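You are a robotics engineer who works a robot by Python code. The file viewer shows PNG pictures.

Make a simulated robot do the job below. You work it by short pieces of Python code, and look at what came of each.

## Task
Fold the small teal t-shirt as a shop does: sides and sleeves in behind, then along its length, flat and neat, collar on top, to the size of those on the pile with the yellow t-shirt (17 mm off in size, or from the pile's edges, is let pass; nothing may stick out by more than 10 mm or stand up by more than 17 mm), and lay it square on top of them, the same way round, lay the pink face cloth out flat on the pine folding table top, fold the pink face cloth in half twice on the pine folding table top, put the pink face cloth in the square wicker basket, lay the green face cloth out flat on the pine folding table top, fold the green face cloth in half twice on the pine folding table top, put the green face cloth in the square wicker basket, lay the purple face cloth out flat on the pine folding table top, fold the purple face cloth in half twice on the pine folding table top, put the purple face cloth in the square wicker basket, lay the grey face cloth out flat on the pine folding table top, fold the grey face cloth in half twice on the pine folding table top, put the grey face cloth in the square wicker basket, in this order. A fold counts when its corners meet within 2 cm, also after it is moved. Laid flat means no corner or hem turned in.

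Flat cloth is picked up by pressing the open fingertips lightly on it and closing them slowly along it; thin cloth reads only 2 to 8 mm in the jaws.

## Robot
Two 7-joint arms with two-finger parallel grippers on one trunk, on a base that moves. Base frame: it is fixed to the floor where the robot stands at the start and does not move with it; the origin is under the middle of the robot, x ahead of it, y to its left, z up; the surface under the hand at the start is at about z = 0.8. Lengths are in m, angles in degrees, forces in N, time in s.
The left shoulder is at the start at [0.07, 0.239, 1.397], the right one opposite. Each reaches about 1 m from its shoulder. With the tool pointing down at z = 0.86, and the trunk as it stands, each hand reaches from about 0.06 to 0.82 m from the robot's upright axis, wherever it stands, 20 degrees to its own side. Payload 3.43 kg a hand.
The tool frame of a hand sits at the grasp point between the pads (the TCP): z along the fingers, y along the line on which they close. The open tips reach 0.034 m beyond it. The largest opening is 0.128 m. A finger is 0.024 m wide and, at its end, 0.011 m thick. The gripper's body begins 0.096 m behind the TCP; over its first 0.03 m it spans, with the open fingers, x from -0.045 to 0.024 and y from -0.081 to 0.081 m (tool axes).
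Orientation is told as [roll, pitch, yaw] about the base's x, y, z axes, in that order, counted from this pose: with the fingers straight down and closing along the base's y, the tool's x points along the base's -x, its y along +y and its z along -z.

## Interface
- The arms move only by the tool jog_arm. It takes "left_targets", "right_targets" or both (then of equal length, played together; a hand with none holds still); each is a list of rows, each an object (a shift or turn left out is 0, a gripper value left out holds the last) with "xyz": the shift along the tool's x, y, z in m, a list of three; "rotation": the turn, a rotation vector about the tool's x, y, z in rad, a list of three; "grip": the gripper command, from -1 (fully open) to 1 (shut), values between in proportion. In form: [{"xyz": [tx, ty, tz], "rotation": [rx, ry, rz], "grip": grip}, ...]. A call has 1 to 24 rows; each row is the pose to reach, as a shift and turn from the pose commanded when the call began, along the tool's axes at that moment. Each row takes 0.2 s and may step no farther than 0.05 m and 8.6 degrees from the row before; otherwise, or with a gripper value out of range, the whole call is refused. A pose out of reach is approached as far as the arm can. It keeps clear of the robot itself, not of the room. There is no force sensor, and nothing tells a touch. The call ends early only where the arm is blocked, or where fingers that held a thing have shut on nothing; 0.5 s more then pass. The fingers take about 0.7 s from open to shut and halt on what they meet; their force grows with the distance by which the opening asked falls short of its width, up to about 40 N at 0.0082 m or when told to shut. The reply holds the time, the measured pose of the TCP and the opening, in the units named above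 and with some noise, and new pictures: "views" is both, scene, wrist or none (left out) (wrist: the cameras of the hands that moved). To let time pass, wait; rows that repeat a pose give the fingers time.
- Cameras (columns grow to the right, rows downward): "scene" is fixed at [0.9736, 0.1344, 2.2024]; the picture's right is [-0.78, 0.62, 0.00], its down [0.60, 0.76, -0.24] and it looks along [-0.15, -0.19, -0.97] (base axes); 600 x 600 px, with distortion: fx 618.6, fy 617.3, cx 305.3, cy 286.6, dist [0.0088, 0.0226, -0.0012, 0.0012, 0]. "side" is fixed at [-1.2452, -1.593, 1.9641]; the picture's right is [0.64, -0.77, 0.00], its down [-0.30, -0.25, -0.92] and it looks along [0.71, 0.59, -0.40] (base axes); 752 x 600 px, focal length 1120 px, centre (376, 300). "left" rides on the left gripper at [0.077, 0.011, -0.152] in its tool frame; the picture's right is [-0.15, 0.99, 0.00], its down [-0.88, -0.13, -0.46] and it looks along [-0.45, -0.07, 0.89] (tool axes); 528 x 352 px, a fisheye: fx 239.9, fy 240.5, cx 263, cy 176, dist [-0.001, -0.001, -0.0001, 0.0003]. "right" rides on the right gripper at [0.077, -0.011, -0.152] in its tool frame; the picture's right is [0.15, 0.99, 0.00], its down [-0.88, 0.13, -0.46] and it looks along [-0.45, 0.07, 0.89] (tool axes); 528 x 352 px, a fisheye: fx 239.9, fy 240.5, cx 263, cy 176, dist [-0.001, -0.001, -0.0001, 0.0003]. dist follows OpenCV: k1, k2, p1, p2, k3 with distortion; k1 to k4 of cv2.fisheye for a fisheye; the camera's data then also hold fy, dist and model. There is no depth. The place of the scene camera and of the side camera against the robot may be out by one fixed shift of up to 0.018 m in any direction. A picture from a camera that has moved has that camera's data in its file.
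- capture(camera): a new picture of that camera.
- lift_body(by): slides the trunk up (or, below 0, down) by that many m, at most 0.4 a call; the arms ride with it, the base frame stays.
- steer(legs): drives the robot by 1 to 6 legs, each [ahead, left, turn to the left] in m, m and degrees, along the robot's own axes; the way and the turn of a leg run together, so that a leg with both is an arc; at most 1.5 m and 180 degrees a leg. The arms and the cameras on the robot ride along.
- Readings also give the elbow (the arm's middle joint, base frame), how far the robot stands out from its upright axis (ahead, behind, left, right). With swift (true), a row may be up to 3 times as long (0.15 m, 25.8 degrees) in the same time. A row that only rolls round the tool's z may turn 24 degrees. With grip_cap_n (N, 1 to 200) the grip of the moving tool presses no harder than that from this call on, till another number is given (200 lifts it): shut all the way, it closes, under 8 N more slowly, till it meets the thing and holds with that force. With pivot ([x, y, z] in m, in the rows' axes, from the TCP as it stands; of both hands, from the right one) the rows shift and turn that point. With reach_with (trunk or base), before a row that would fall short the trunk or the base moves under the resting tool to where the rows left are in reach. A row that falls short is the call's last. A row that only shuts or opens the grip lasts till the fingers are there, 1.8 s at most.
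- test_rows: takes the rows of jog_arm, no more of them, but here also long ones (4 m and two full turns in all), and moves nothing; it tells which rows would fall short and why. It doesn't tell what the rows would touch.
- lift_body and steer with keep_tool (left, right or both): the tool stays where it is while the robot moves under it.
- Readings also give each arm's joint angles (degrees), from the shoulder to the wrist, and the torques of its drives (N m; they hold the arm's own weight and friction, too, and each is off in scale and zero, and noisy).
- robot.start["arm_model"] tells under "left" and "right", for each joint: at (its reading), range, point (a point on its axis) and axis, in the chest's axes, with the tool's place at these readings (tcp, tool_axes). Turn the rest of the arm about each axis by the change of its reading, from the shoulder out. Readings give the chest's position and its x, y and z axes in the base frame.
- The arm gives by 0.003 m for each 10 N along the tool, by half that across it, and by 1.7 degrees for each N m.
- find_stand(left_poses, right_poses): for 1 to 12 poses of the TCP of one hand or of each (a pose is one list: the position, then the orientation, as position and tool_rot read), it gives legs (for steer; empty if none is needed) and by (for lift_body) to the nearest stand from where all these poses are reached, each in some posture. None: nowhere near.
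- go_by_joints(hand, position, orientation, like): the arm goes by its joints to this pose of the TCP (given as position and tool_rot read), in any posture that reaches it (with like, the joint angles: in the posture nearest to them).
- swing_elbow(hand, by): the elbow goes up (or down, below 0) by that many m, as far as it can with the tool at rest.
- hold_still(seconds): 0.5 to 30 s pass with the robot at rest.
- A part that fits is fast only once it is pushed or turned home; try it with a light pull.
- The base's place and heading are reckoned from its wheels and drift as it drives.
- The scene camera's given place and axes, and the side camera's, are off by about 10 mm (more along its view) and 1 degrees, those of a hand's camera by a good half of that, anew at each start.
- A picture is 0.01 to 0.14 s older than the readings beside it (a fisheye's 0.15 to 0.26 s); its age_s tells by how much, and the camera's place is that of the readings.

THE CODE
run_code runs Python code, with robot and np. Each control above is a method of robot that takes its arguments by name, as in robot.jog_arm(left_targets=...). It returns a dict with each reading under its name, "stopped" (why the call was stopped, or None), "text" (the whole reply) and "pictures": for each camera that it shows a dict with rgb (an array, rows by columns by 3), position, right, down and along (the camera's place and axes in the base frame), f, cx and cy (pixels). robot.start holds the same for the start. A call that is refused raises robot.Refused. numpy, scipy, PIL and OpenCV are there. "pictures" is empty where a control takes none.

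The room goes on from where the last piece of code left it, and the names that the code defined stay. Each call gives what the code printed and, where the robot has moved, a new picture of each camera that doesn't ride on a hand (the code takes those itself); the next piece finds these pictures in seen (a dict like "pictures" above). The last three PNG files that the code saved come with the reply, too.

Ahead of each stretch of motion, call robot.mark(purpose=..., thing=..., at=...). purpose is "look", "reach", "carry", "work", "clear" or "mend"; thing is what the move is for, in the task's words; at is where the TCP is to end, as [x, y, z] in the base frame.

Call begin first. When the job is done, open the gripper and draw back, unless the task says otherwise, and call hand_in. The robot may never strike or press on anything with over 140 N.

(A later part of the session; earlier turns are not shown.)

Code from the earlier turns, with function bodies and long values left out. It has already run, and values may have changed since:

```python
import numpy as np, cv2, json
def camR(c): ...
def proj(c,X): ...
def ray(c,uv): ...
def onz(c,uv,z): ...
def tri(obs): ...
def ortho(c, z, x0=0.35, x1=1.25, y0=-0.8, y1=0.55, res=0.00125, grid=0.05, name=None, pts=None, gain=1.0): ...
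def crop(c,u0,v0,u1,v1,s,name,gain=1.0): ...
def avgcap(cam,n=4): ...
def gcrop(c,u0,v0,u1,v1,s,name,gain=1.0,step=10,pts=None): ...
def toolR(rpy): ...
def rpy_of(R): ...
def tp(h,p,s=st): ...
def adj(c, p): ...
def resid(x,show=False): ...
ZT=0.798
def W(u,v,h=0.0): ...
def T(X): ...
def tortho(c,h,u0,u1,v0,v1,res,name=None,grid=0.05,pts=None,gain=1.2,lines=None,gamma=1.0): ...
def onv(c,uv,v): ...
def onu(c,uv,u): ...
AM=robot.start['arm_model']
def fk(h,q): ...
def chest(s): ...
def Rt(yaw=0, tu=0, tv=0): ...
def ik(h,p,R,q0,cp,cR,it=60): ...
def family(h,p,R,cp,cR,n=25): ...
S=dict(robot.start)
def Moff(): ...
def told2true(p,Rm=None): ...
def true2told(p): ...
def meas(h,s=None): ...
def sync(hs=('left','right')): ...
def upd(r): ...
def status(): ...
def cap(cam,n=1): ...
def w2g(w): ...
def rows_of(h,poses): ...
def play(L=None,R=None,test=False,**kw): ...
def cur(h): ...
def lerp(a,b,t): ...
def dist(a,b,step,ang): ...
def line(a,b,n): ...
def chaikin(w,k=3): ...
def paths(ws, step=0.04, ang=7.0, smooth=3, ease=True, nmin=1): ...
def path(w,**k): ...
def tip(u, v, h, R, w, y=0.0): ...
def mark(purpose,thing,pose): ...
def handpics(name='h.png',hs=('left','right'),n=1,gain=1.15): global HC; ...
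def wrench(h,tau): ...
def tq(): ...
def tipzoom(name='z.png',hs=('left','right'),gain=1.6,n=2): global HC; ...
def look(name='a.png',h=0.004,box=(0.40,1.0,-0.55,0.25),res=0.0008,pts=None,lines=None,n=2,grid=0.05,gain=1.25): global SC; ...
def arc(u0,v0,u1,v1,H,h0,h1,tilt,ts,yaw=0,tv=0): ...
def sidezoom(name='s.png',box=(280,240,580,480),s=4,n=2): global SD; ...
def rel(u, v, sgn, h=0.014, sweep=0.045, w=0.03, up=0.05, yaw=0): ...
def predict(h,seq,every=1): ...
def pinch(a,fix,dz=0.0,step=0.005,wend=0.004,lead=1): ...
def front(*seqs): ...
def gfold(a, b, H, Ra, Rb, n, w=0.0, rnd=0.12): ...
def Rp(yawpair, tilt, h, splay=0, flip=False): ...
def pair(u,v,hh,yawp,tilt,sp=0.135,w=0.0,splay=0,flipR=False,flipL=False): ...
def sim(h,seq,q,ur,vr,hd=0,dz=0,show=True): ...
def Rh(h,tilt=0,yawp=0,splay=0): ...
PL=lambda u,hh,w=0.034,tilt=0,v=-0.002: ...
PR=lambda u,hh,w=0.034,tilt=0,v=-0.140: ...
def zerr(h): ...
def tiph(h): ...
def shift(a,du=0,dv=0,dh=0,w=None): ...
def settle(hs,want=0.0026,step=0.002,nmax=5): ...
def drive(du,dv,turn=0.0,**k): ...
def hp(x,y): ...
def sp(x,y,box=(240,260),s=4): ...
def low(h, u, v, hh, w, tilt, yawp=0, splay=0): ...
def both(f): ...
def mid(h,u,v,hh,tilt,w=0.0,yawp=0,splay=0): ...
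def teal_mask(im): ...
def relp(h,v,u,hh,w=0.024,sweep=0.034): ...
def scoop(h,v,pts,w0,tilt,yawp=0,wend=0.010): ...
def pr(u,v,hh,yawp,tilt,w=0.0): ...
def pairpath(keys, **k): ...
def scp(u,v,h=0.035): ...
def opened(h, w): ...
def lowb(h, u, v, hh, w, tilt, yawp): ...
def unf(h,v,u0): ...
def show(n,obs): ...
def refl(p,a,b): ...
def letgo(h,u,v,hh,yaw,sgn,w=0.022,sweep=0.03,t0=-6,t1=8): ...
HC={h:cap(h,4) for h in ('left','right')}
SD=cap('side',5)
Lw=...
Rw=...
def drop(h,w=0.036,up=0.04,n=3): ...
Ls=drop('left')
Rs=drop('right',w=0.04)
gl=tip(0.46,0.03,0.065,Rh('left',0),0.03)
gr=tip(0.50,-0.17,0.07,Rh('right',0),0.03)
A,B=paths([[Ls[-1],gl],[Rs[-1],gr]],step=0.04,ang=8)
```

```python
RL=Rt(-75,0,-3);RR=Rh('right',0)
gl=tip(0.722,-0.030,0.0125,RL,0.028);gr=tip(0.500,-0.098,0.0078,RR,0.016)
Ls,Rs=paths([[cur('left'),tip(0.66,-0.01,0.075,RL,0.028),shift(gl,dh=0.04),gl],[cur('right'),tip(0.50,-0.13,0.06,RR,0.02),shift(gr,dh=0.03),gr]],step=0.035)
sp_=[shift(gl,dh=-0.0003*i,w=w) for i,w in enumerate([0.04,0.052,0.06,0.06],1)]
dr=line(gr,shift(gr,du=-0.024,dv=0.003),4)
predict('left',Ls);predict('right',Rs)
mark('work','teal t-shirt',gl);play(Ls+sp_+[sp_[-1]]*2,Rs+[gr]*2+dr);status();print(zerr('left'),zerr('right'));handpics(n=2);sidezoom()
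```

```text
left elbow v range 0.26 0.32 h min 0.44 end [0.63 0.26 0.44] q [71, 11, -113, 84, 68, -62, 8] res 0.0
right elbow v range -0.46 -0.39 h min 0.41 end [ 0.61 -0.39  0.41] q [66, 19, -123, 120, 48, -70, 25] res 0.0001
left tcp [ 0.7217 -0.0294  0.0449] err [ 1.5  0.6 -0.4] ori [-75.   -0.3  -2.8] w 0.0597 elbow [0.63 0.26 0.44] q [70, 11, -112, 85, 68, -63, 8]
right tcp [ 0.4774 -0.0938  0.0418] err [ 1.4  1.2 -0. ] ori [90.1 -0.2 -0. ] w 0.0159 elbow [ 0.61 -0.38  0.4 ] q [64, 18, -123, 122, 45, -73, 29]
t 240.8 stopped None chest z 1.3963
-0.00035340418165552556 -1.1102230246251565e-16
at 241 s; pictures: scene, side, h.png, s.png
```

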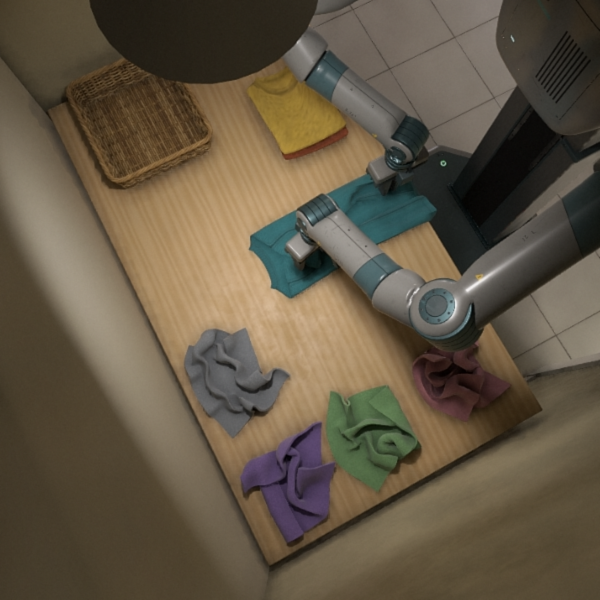

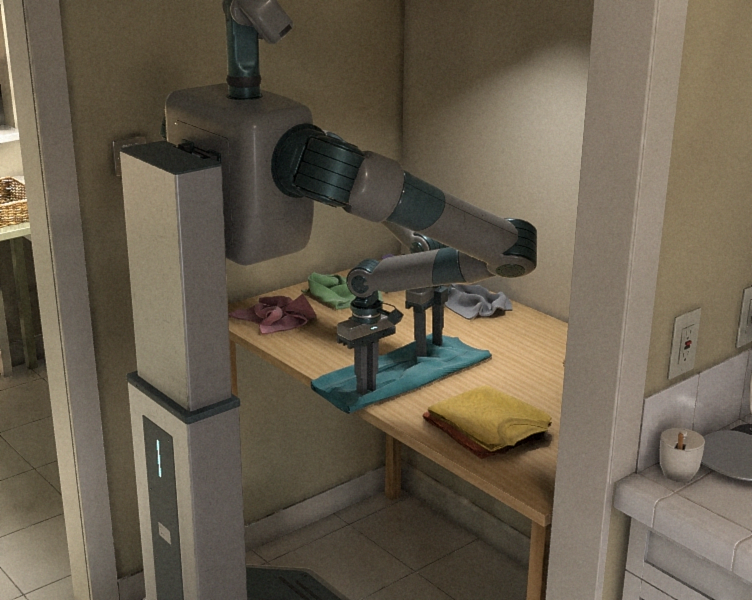

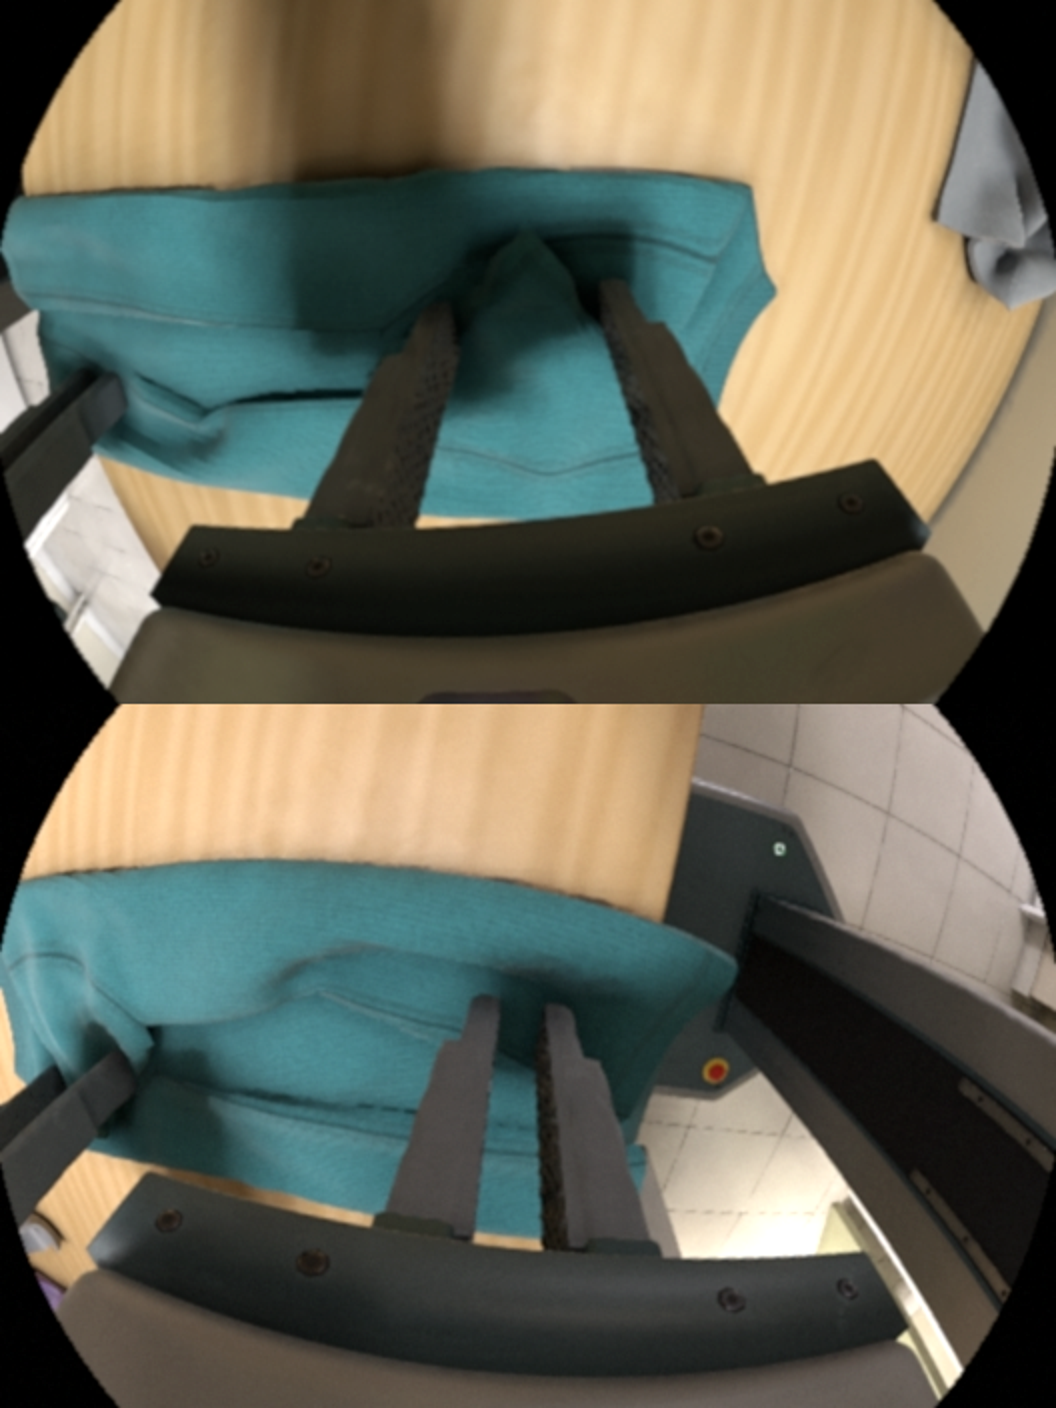

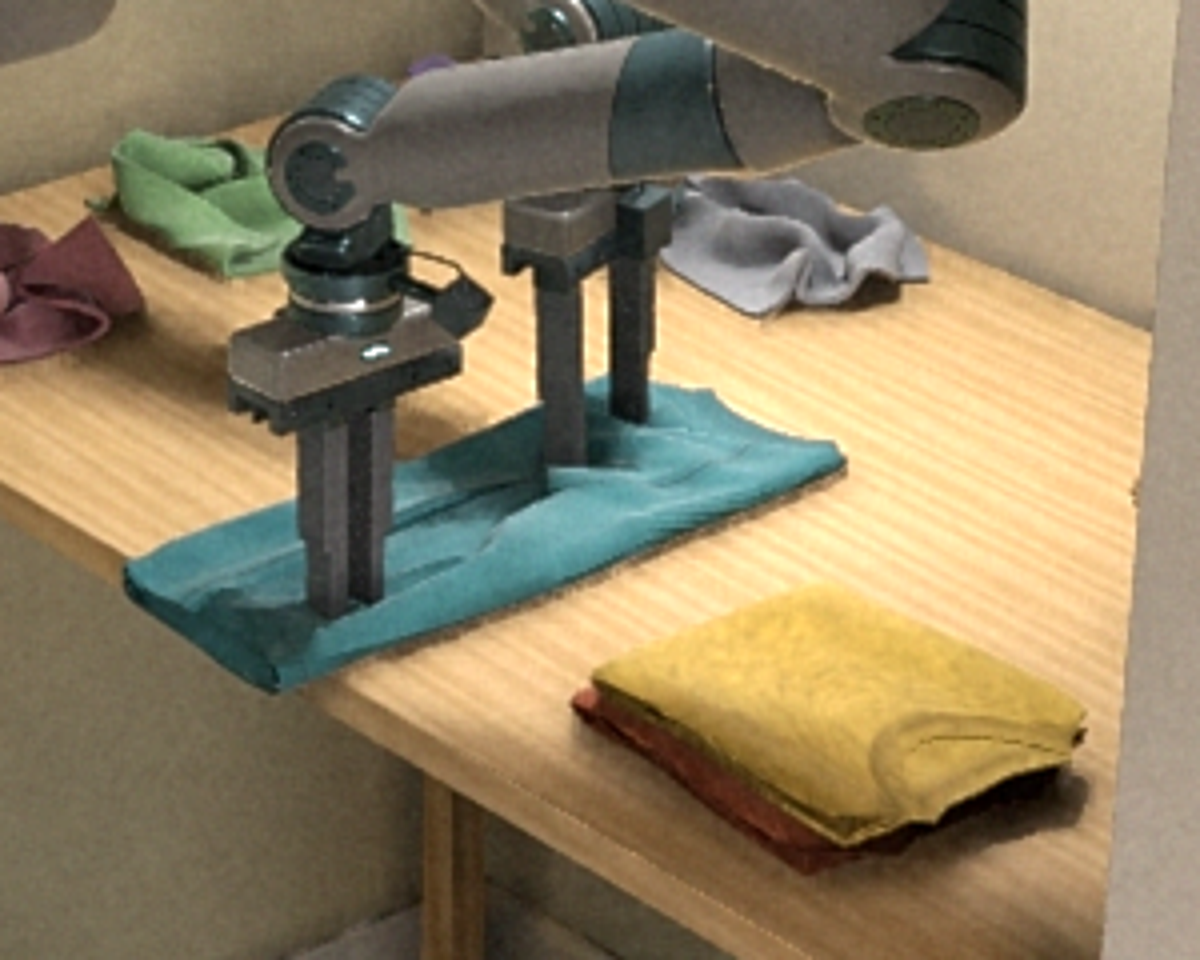

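```python
look('a.png',0.006,box=(0.36,0.90,-0.28,0.16),res=0.0006,n=4,gain=1.5)
tortho(HC['right'],0.008,0.36,0.72,-0.20,0.08,0.0004,'r.png',grid=0.02,gain=1.5)
tortho(HC['left'],0.008,0.46,0.88,-0.20,0.08,0.0004,'l.png',grid=0.02,gain=1.5)
```

```text
at 241 s; pictures: a.png, r.png, l.png
```

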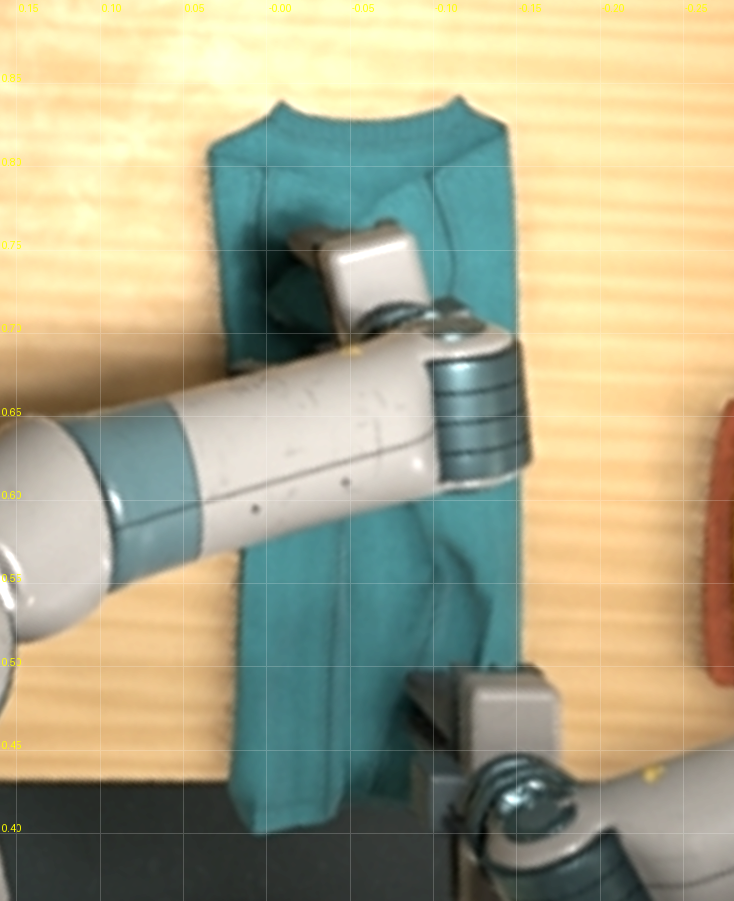

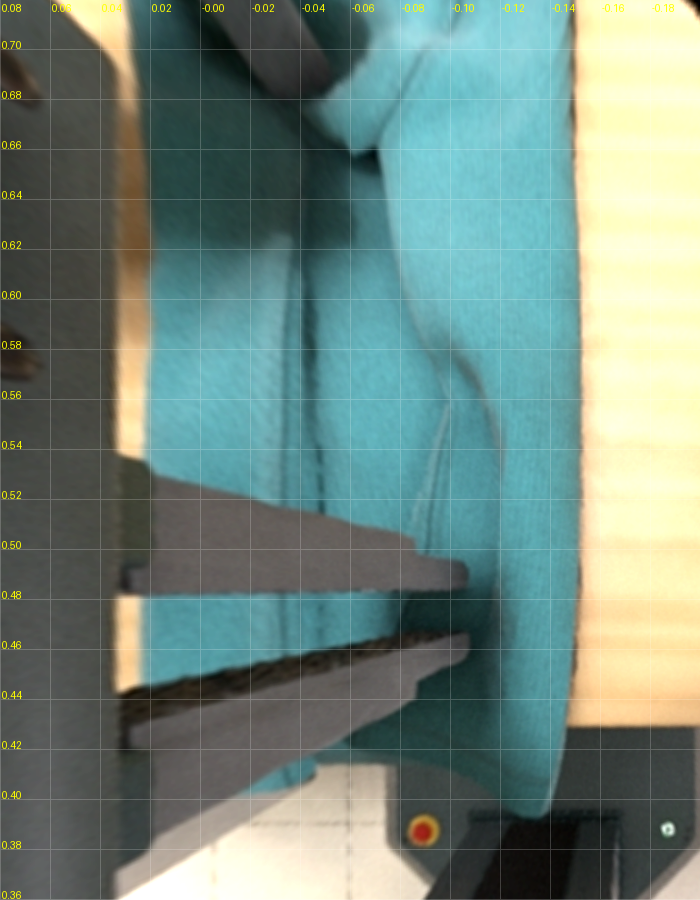

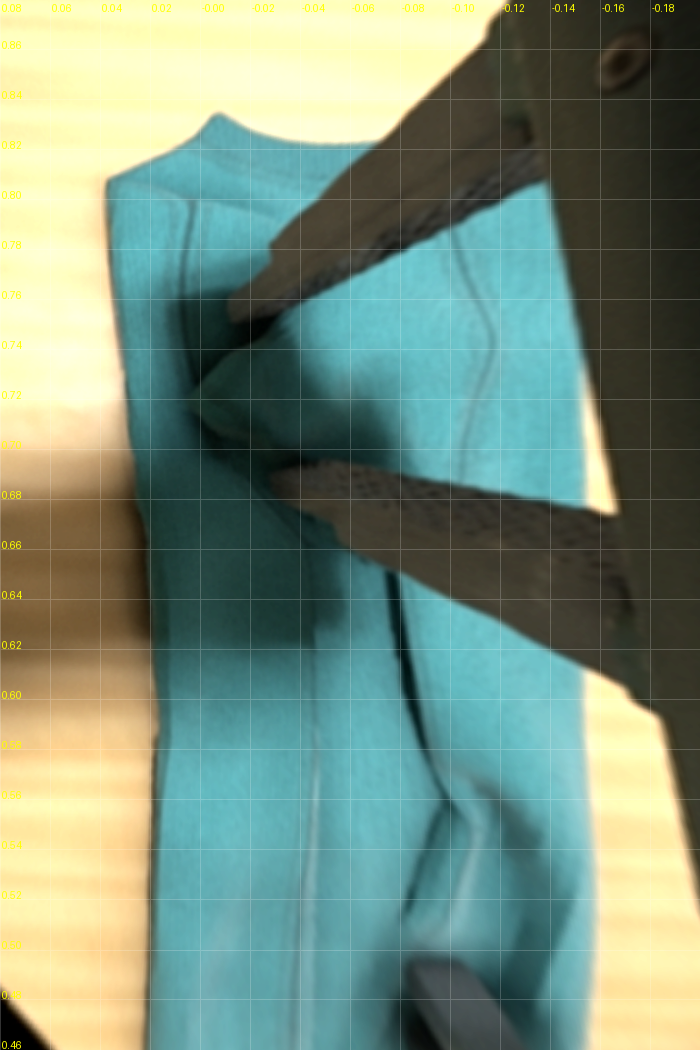

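```python
gl=tip(0.56,0.0,0.07,Rh('left',20),0.07);gr=tip(0.50,-0.12,0.07,Rh('right',20),0.07)
Ls,Rs=paths([[cur('left'),shift(cur('left'),dh=0.055),gl],[cur('right'),shift(cur('right'),dh=0.055),gr]],step=0.04,ang=7)
predict('left',Ls);predict('right',Rs)
mark('clear','teal t-shirt',gl);play(Ls,Rs)
mark('reach','teal t-shirt',W(0.40,-0.005,0.02));r=drive(-0.15,0);status();handpics(n=2);sidezoom()
look('a.png',0.006,box=(0.36,0.90,-0.28,0.16),res=0.0006,n=4,gain=1.5)
```

```text
left elbow v range 0.26 0.29 h min 0.44 end [0.63 0.27 0.44] q [71, 12, -125, 126, 34, -85, 39] res 0.0
right elbow v range -0.38 -0.38 h min 0.41 end [ 0.61 -0.38  0.41] q [65, 18, -128, 136, 25, -94, 43] res 0.0
base [ 0.0207 -0.0387] -10.3 None
left tcp [0.3999 0.001  0.1008] err [0. 0. 0.] ori [-89.8  -0.2 -20. ] w 0.0699 elbow [0.48 0.27 0.44] q [70, 13, -125, 127, 34, -86, 39]
right tcp [ 0.3396 -0.119   0.1009] err [0. 0. 0.] ori [ 90.    0.  -20.1] w 0.0699 elbow [ 0.46 -0.37  0.4 ] q [65, 17, -128, 136, 25, -94, 43]
t 246.0 stopped None chest z 1.3956
at 246 s; pictures: scene, side, h.png, s.png, a.png
```

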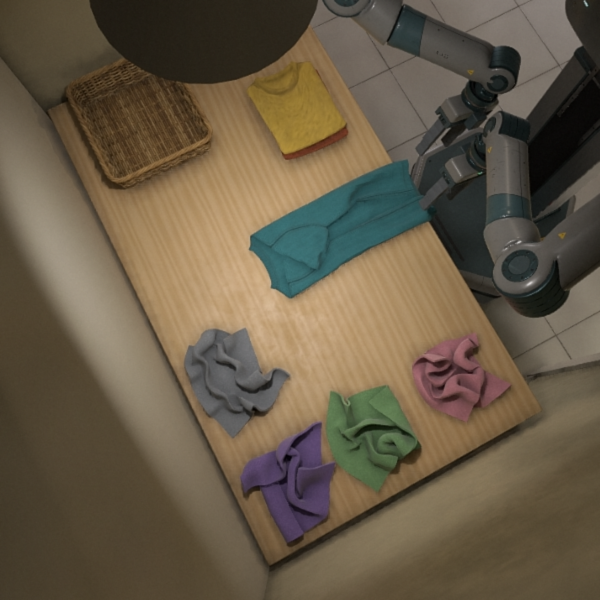

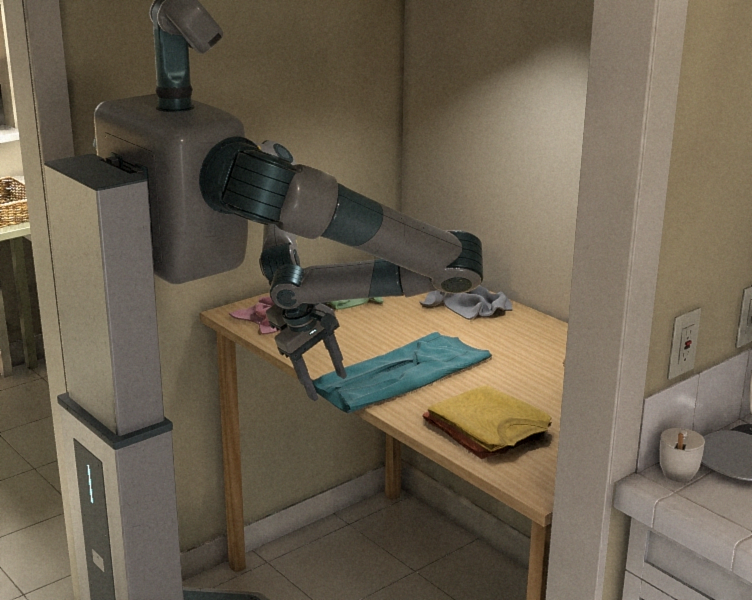

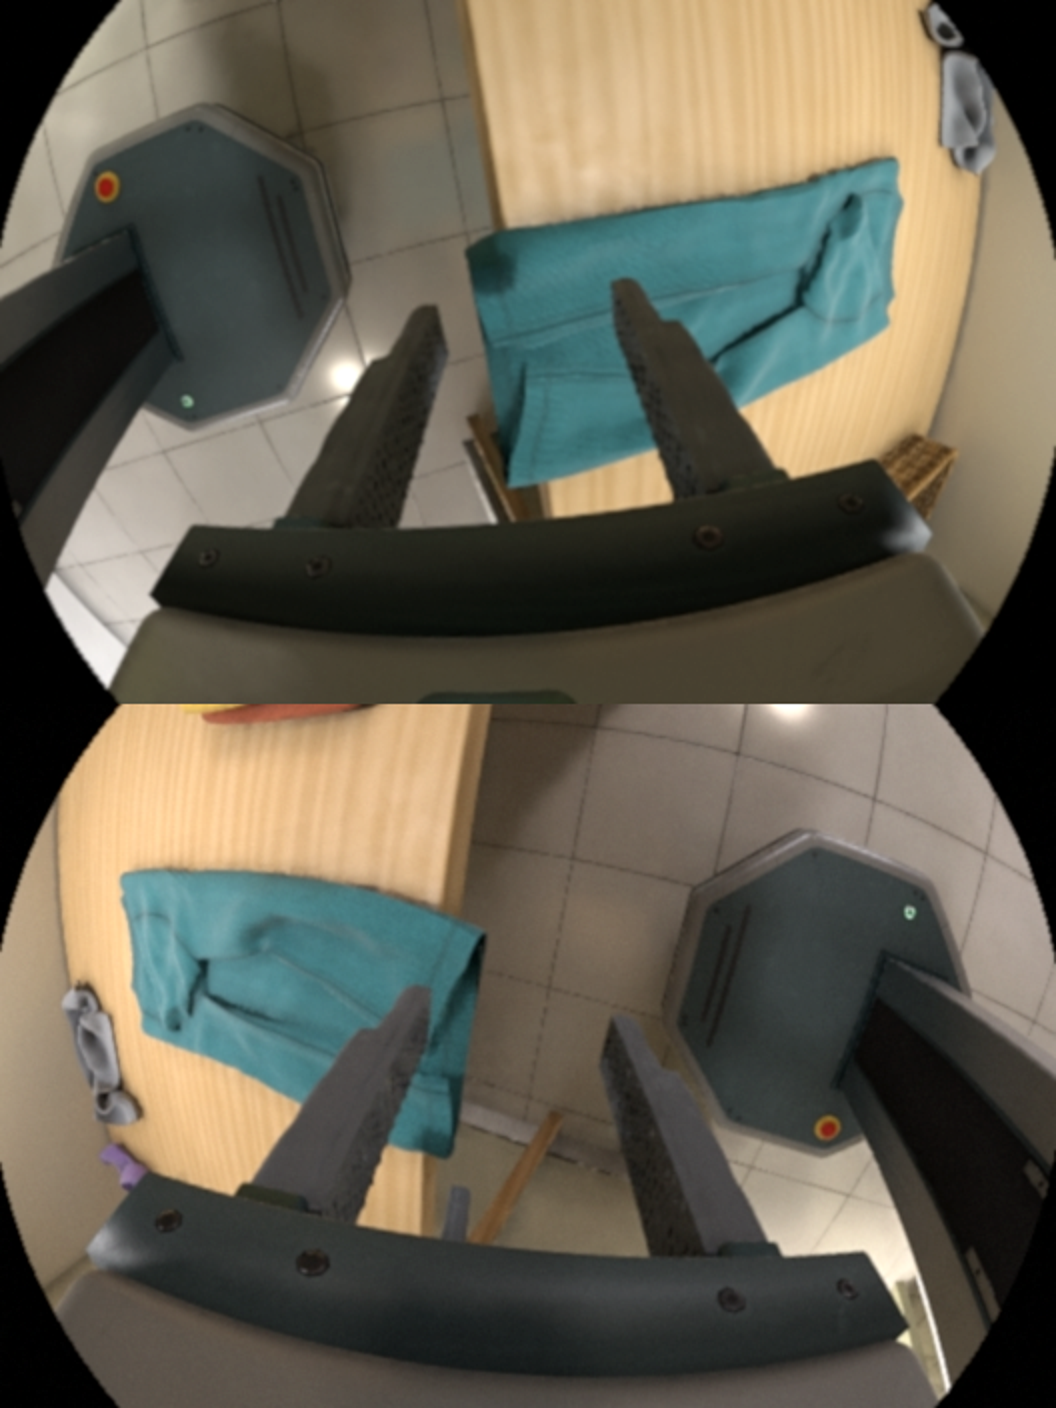

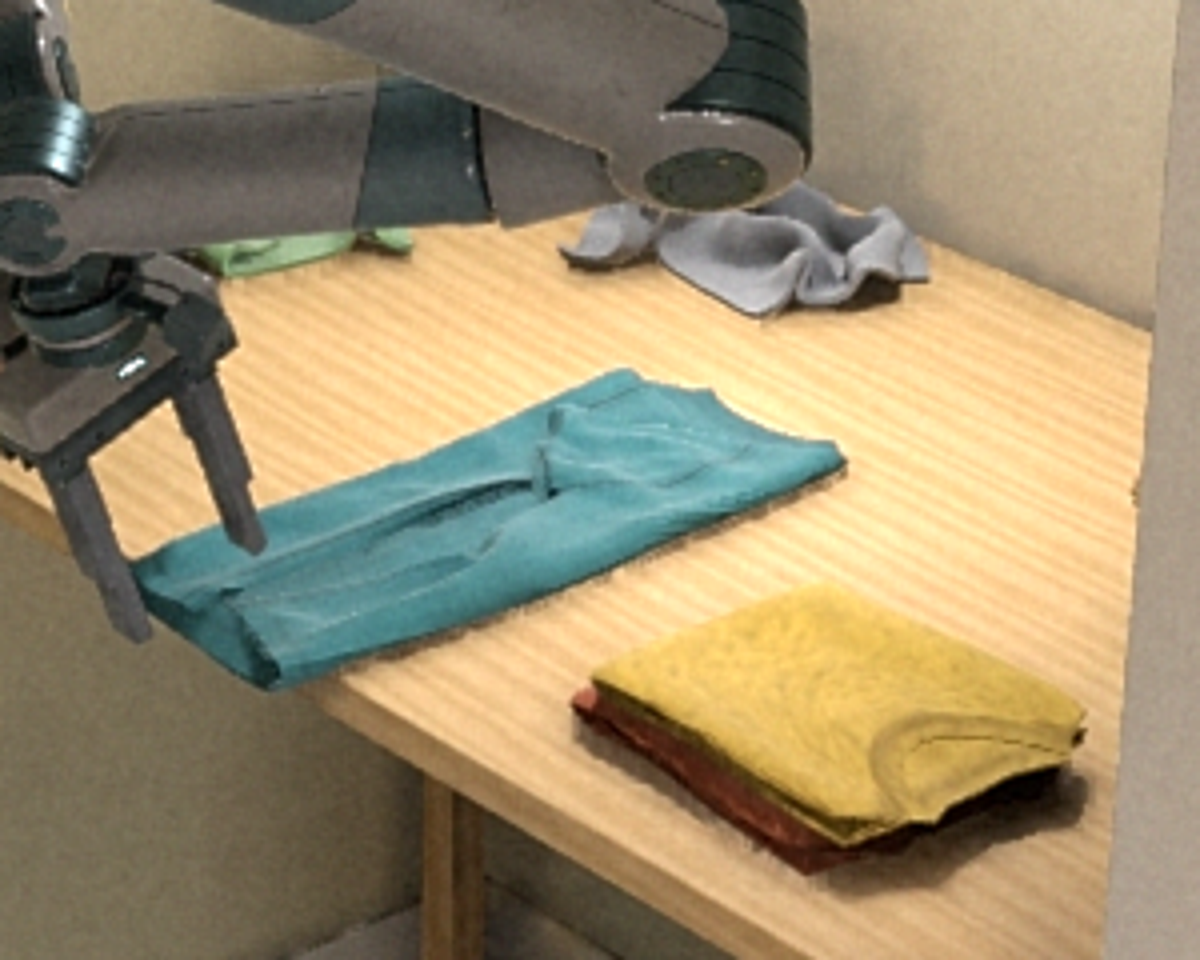

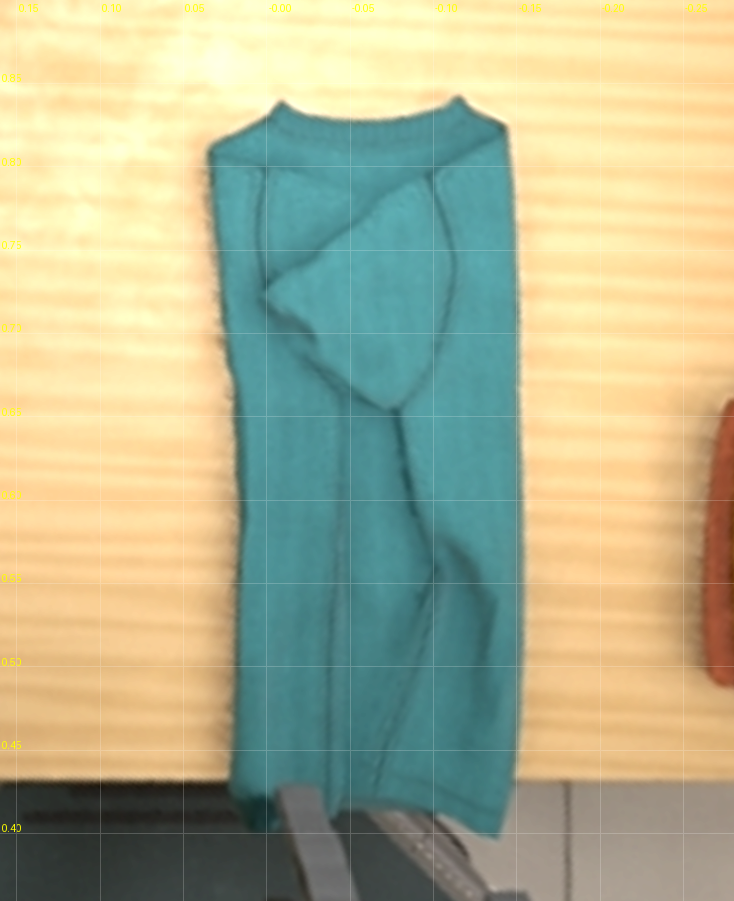

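```python
L4=HC['left'];R4=HC['right'];B=(280,240)
show('hem right corner',[(L4,hp(508,485)),(R4,hp(485,933))])
show('hem right corner S',[(SD,sp(270,689,B)),(R4,hp(485,933))])
show('hem left corner',[(L4,hp(467,247)),(R4,hp(450,1155))])
show('left flap corner',[(L4,hp(492,345)),(R4,hp(448,1078))])
show('table edge L',[(L4,hp(506,230)),(R4,hp(423,1152))])
for px in [(200,655),(170,635),(230,672),(150,610)]: print(px,[T(onu(SD,sp(*px,B),u)[0])[1:].round(3).tolist() for u in (0.40,0.41,0.42)])
for px in [(478,1000),(470,1050),(460,1100)]: print(px,[T(onz(R4,hp(*px),ZT+h)[0])[:2].round(3).tolist() for h in (0,-0.01,-0.02)])
for px in [(480,320),(490,380),(500,440)]: print(px,[T(onz(L4,hp(*px),ZT+h)[0])[:2].round(3).tolist() for h in (0,-0.01,-0.02)])
for px in [(500,200),(480,100)]: print('edge',T(onz(L4,hp(*px),ZT+0.0013)[0]).round(4))
for px in [(447,870),(452,800)]: print('edge',T(onz(R4,hp(*px),ZT+0.0013)[0]).round(4))
```

```text
hem right corner [ 0.3967 -0.1395  0.0069] [0.0016 0.0016]
hem right corner S [ 0.394  -0.1366  0.0019] [0.0035 0.0035]
hem left corner [ 4.047e-01  1.740e-02 -3.000e-04] [0.0001 0.0001]
left flap corner [ 0.4095 -0.0422 -0.0005] [0.0014 0.0014]
table edge L [0.4257 0.0223 0.002 ] [0.0009 0.0009]
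Traceback (most recent call last):
  File "code83", line 7, in <module>
    for px in [(200,655),(170,635),(230,672),(150,610)]: print(px,[T(onu(SD,sp(*px,B),u)[0])[1:].round(3).tolist() for u in (0.40,0.41,0.42)])
                                                                   ~^^^^^^^^^^^^^^^^^^^^^^^^
  File "code6", line 9, in T
    if X.shape[-1]==2: X=np.concatenate([X,np.full(X.shape[:-1]+(1,),ZT)],-1)
       ~~~~~~~^^^^
IndexError: tuple index out of range
at 246 s; pictures: none, as the robot has not moved
```

```python
for px in [(200,655),(170,635),(230,672),(150,610)]: print(px,[T(onu(SD,sp(*px,B),u))[1:].round(3).tolist() for u in (0.40,0.41,0.42)])
for px in [(478,1000),(470,1050),(460,1100)]: print(px,[T(onz(R4,hp(*px),ZT+h)[0])[:2].round(3).tolist() for h in (0,-0.01,-0.02)])
for px in [(480,320),(490,380),(500,440)]: print(px,[T(onz(L4,hp(*px),ZT+h)[0])[:2].round(3).tolist() for h in (0,-0.01,-0.02)])
for px in [(500,200),(480,100)]: print('edge',T(onz(L4,hp(*px),ZT+0.0013)[0]).round(4))
for px in [(447,870),(452,800)]: print('edge',T(onz(R4,hp(*px),ZT+0.0013)[0]).round(4))
print(AM['left']['tcp'],AM['left']['point'])
print({k:S[k] for k in S if 'out' in k or 'stand' in k})
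```

```text
(200, 655) [[0.014, -0.81], [0.028, -0.819], [0.043, -0.827]]
(170, 635) [[0.04, -0.808], [0.055, -0.817], [0.07, -0.826]]
(230, 672) [[-0.013, -0.809], [0.002, -0.818], [0.016, -0.827]]
(150, 610) [[0.058, -0.8], [0.073, -0.809], [0.088, -0.818]]
(478, 1000) [[0.397, -0.099], [0.401, -0.095], [0.405, -0.09]]
(470, 1050) [[0.398, -0.066], [0.402, -0.061], [0.406, -0.055]]
(460, 1100) [[0.401, -0.03], [0.405, -0.023], [0.41, -0.016]]
(480, 320) [[0.404, -0.025], [0.406, -0.029], [0.408, -0.033]]
(490, 380) [[0.403, -0.063], [0.404, -0.069], [0.406, -0.075]]
(500, 440) [[0.401, -0.107], [0.403, -0.115], [0.404, -0.123]]
edge [0.4262 0.0383 0.0013]
edge [0.4243 0.0915 0.0013]
edge [ 0.4249 -0.1683  0.0013]
edge [ 0.4276 -0.207   0.0013]
[0.655, 0.2867, -0.3927] [[0.0642, 0.1637, 0.0006], [0.0642, 0.2398, 0.0006], [0.1439, 0.2894, -0.0873], [0.3552, 0.3925, -0.2762], [0.4628, 0.368, -0.2541], [0.6534, 0.2868, -0.1567], [0.6538, 0.2868, -0.2117]]
{'stands out': [0.56, 0.3, 0.39, 0.43], "left joints allow a turn about the tool's z of": [230.0, -240.0], "right joints allow a turn about the tool's z of": [190.0, -120.0]}
at 246 s; pictures: none, as the robot has not moved
```

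```python
VV={'left':-0.007,'right':-0.113};seq={}
for h in VV:
    v=VV[h]
    seq[h]=[cur(h),low(h,0.350,v,0.012,0.08,42),low(h,0.378,v,-0.036,0.08,55),low(h,0.417,v,-0.037,0.08,55)]
Ls,Rs=paths([seq['left'],seq['right']],step=0.03,ang=7,smooth=2)
predict('left',Ls);predict('right',Rs);r=play(Ls,Rs,test=True)
for s in (Ls,Rs): print([T(p+R@np.array([0,(-1 if s is Ls else 1)*w/2,0.034]))[[0,2]].round(3).tolist() for p,R,w in s])
```

```text
left elbow v range 0.19 0.27 h min 0.32 end [0.42 0.19 0.33] q [55, 1, -144, 107, -1, -106, 53] res 0.0
right elbow v range -0.37 -0.31 h min 0.32 end [ 0.42 -0.32  0.33] q [54, 8, -144, 111, -7, -107, 52] res 0.0
test 8 rows: every row is in reach
[[0.374, 0.05], [0.366, 0.038], [0.36, 0.025], [0.357, 0.01], [0.361, -0.008], [0.378, -0.029], [0.404, -0.037], [0.417, -0.037]]
[[0.323, 0.051], [0.331, 0.038], [0.34, 0.025], [0.35, 0.01], [0.361, -0.008], [0.378, -0.029], [0.404, -0.037], [0.417, -0.037]]
at 246 s; pictures: scene, side
```

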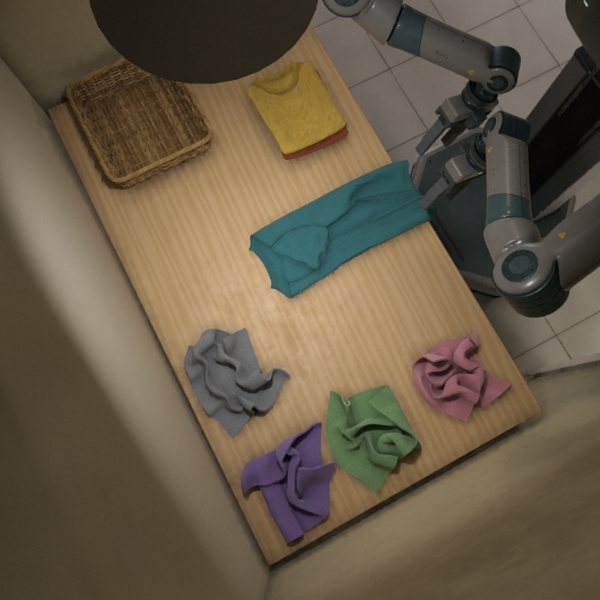

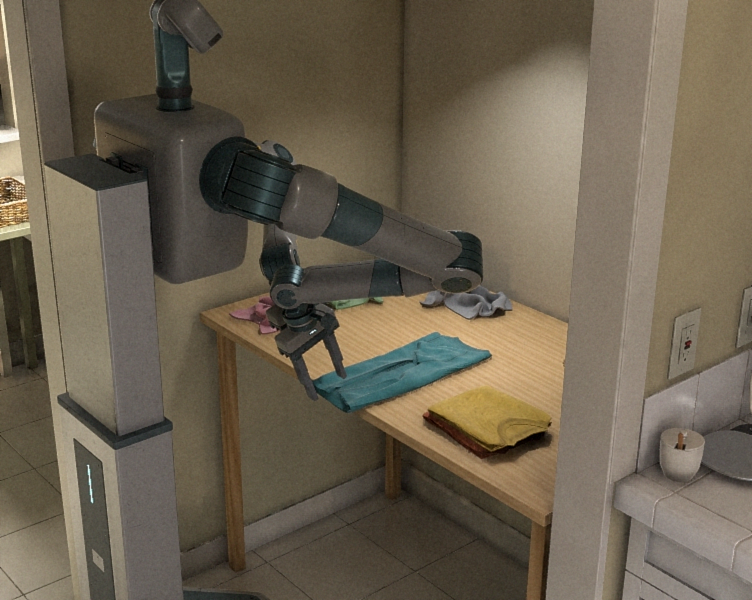

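```python
mark('reach','teal t-shirt',low('left',0.4195,-0.007,0.004,0.01,55))
L2s=line(Ls[-1],low('left',0.4185,VV['left'],-0.012,0.066,55),2);R2s=line(Rs[-1],low('right',0.4185,VV['right'],-0.012,0.066,55),2)
play(Ls+L2s,Rs+R2s);status();handpics(n=2);sidezoom(box=(260,310,440,450),s=6)
```

```text
left tcp [ 0.4094 -0.0067  0.0348] err [-0.2  0.3  0.3] ori [-90.1   0.  -54.9] w 0.0658 elbow [0.38 0.26 0.29] q [46, 11, -128, 111, -15, -107, 34]
right tcp [ 0.4091 -0.1132  0.0348] err [-0.5 -0.2  0.3] ori [ 89.9  -0.1 -54.9] w 0.0661 elbow [ 0.35 -0.4   0.28] q [42, 21, -123, 115, -23, -104, 28]
t 248.5 stopped None chest z 1.3954
at 249 s; pictures: scene, side, h.png, s.png
```

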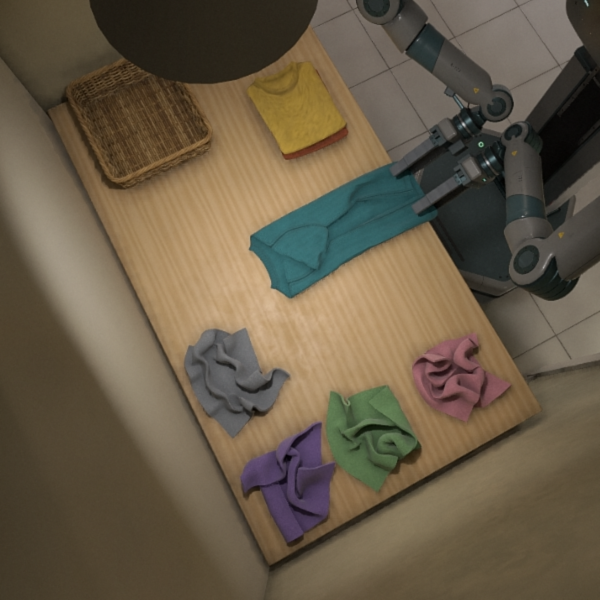

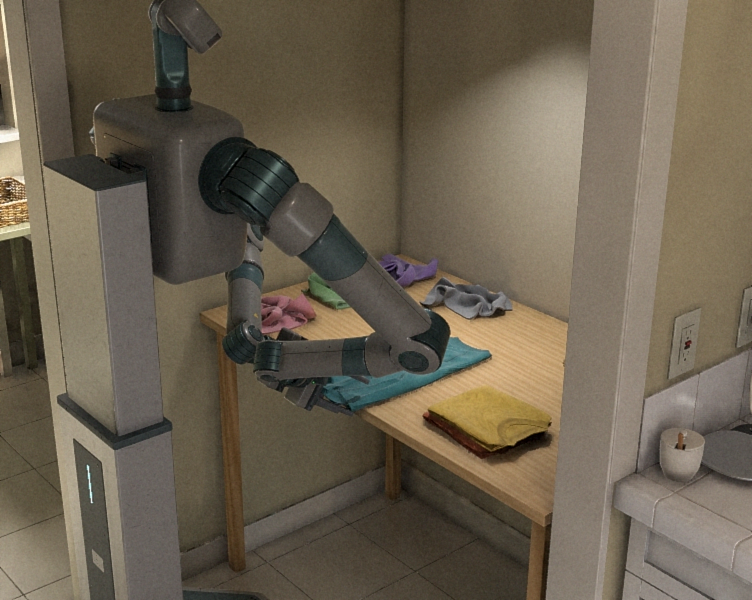

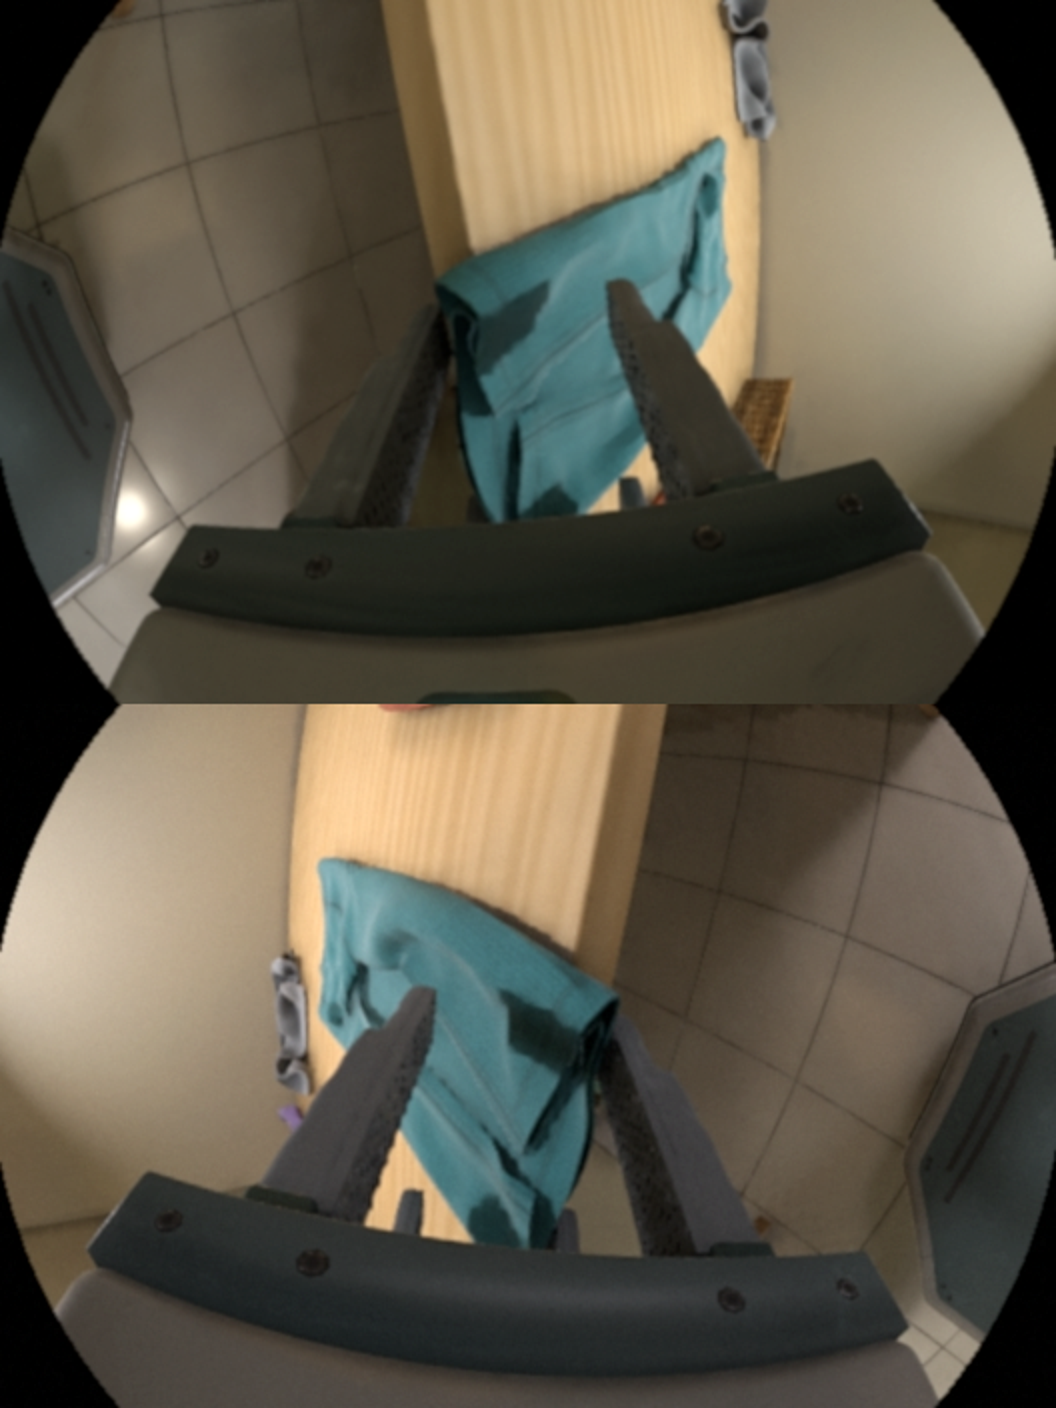

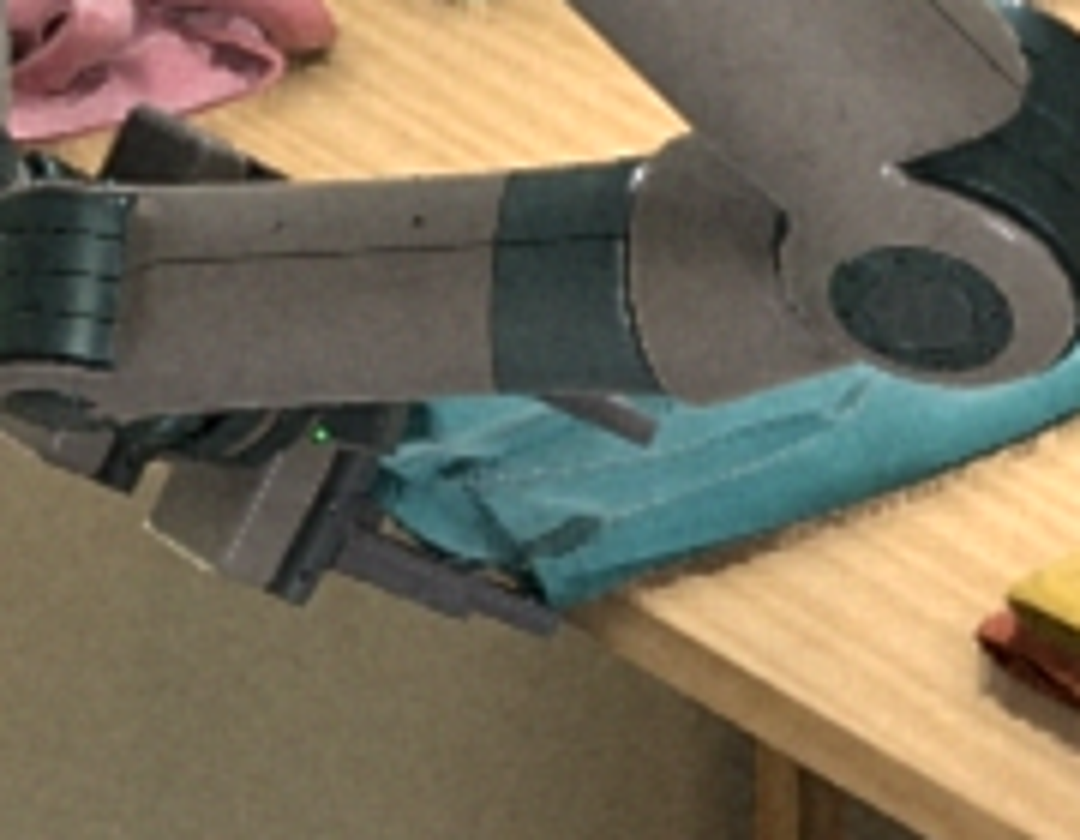

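```python
Ls=scoop('left',VV['left'],[(0.4205,0.004,2,0.046)],0.066,55,wend=0.005);Rs=scoop('right',VV['right'],[(0.4205,0.004,2,0.046)],0.066,55,wend=0.005)
# keep every row moving a hair so that no row waits on the fingers alone
def alive(s):
    o=[s[0]]
    for a in s[1:]:
        if np.linalg.norm(a[0]-o[-1][0])<2e-4 and abs(a[2]-o[-1][2])>1e-6: a=shift(a,dh=0.0003 if len(o)%2 else -0.0003)
        o.append(a)
    return o
play(alive(Ls),alive(Rs));status();handpics(n=2);look('a.png',0.006,box=(0.36,0.90,-0.28,0.16),res=0.0006,n=2,gain=1.5)
```

```text
left tcp [ 0.3936 -0.0073  0.0269] err [-0.5 -0.3  1.4] ori [-89.8   0.1 -55.4] w 0.0043 elbow [0.32 0.3  0.25] q [36, 16, -118, 110, -26, -104, 23]
right tcp [ 0.3936 -0.1129  0.026 ] err [-0.4  0.1  0.5] ori [ 89.9  -0.3 -55.2] w 0.0041 elbow [ 0.31 -0.42  0.26] q [35, 23, -117, 114, -29, -102, 23]
t 251.7 stopped None chest z 1.3958
at 252 s; pictures: scene, side, h.png, a.png
```

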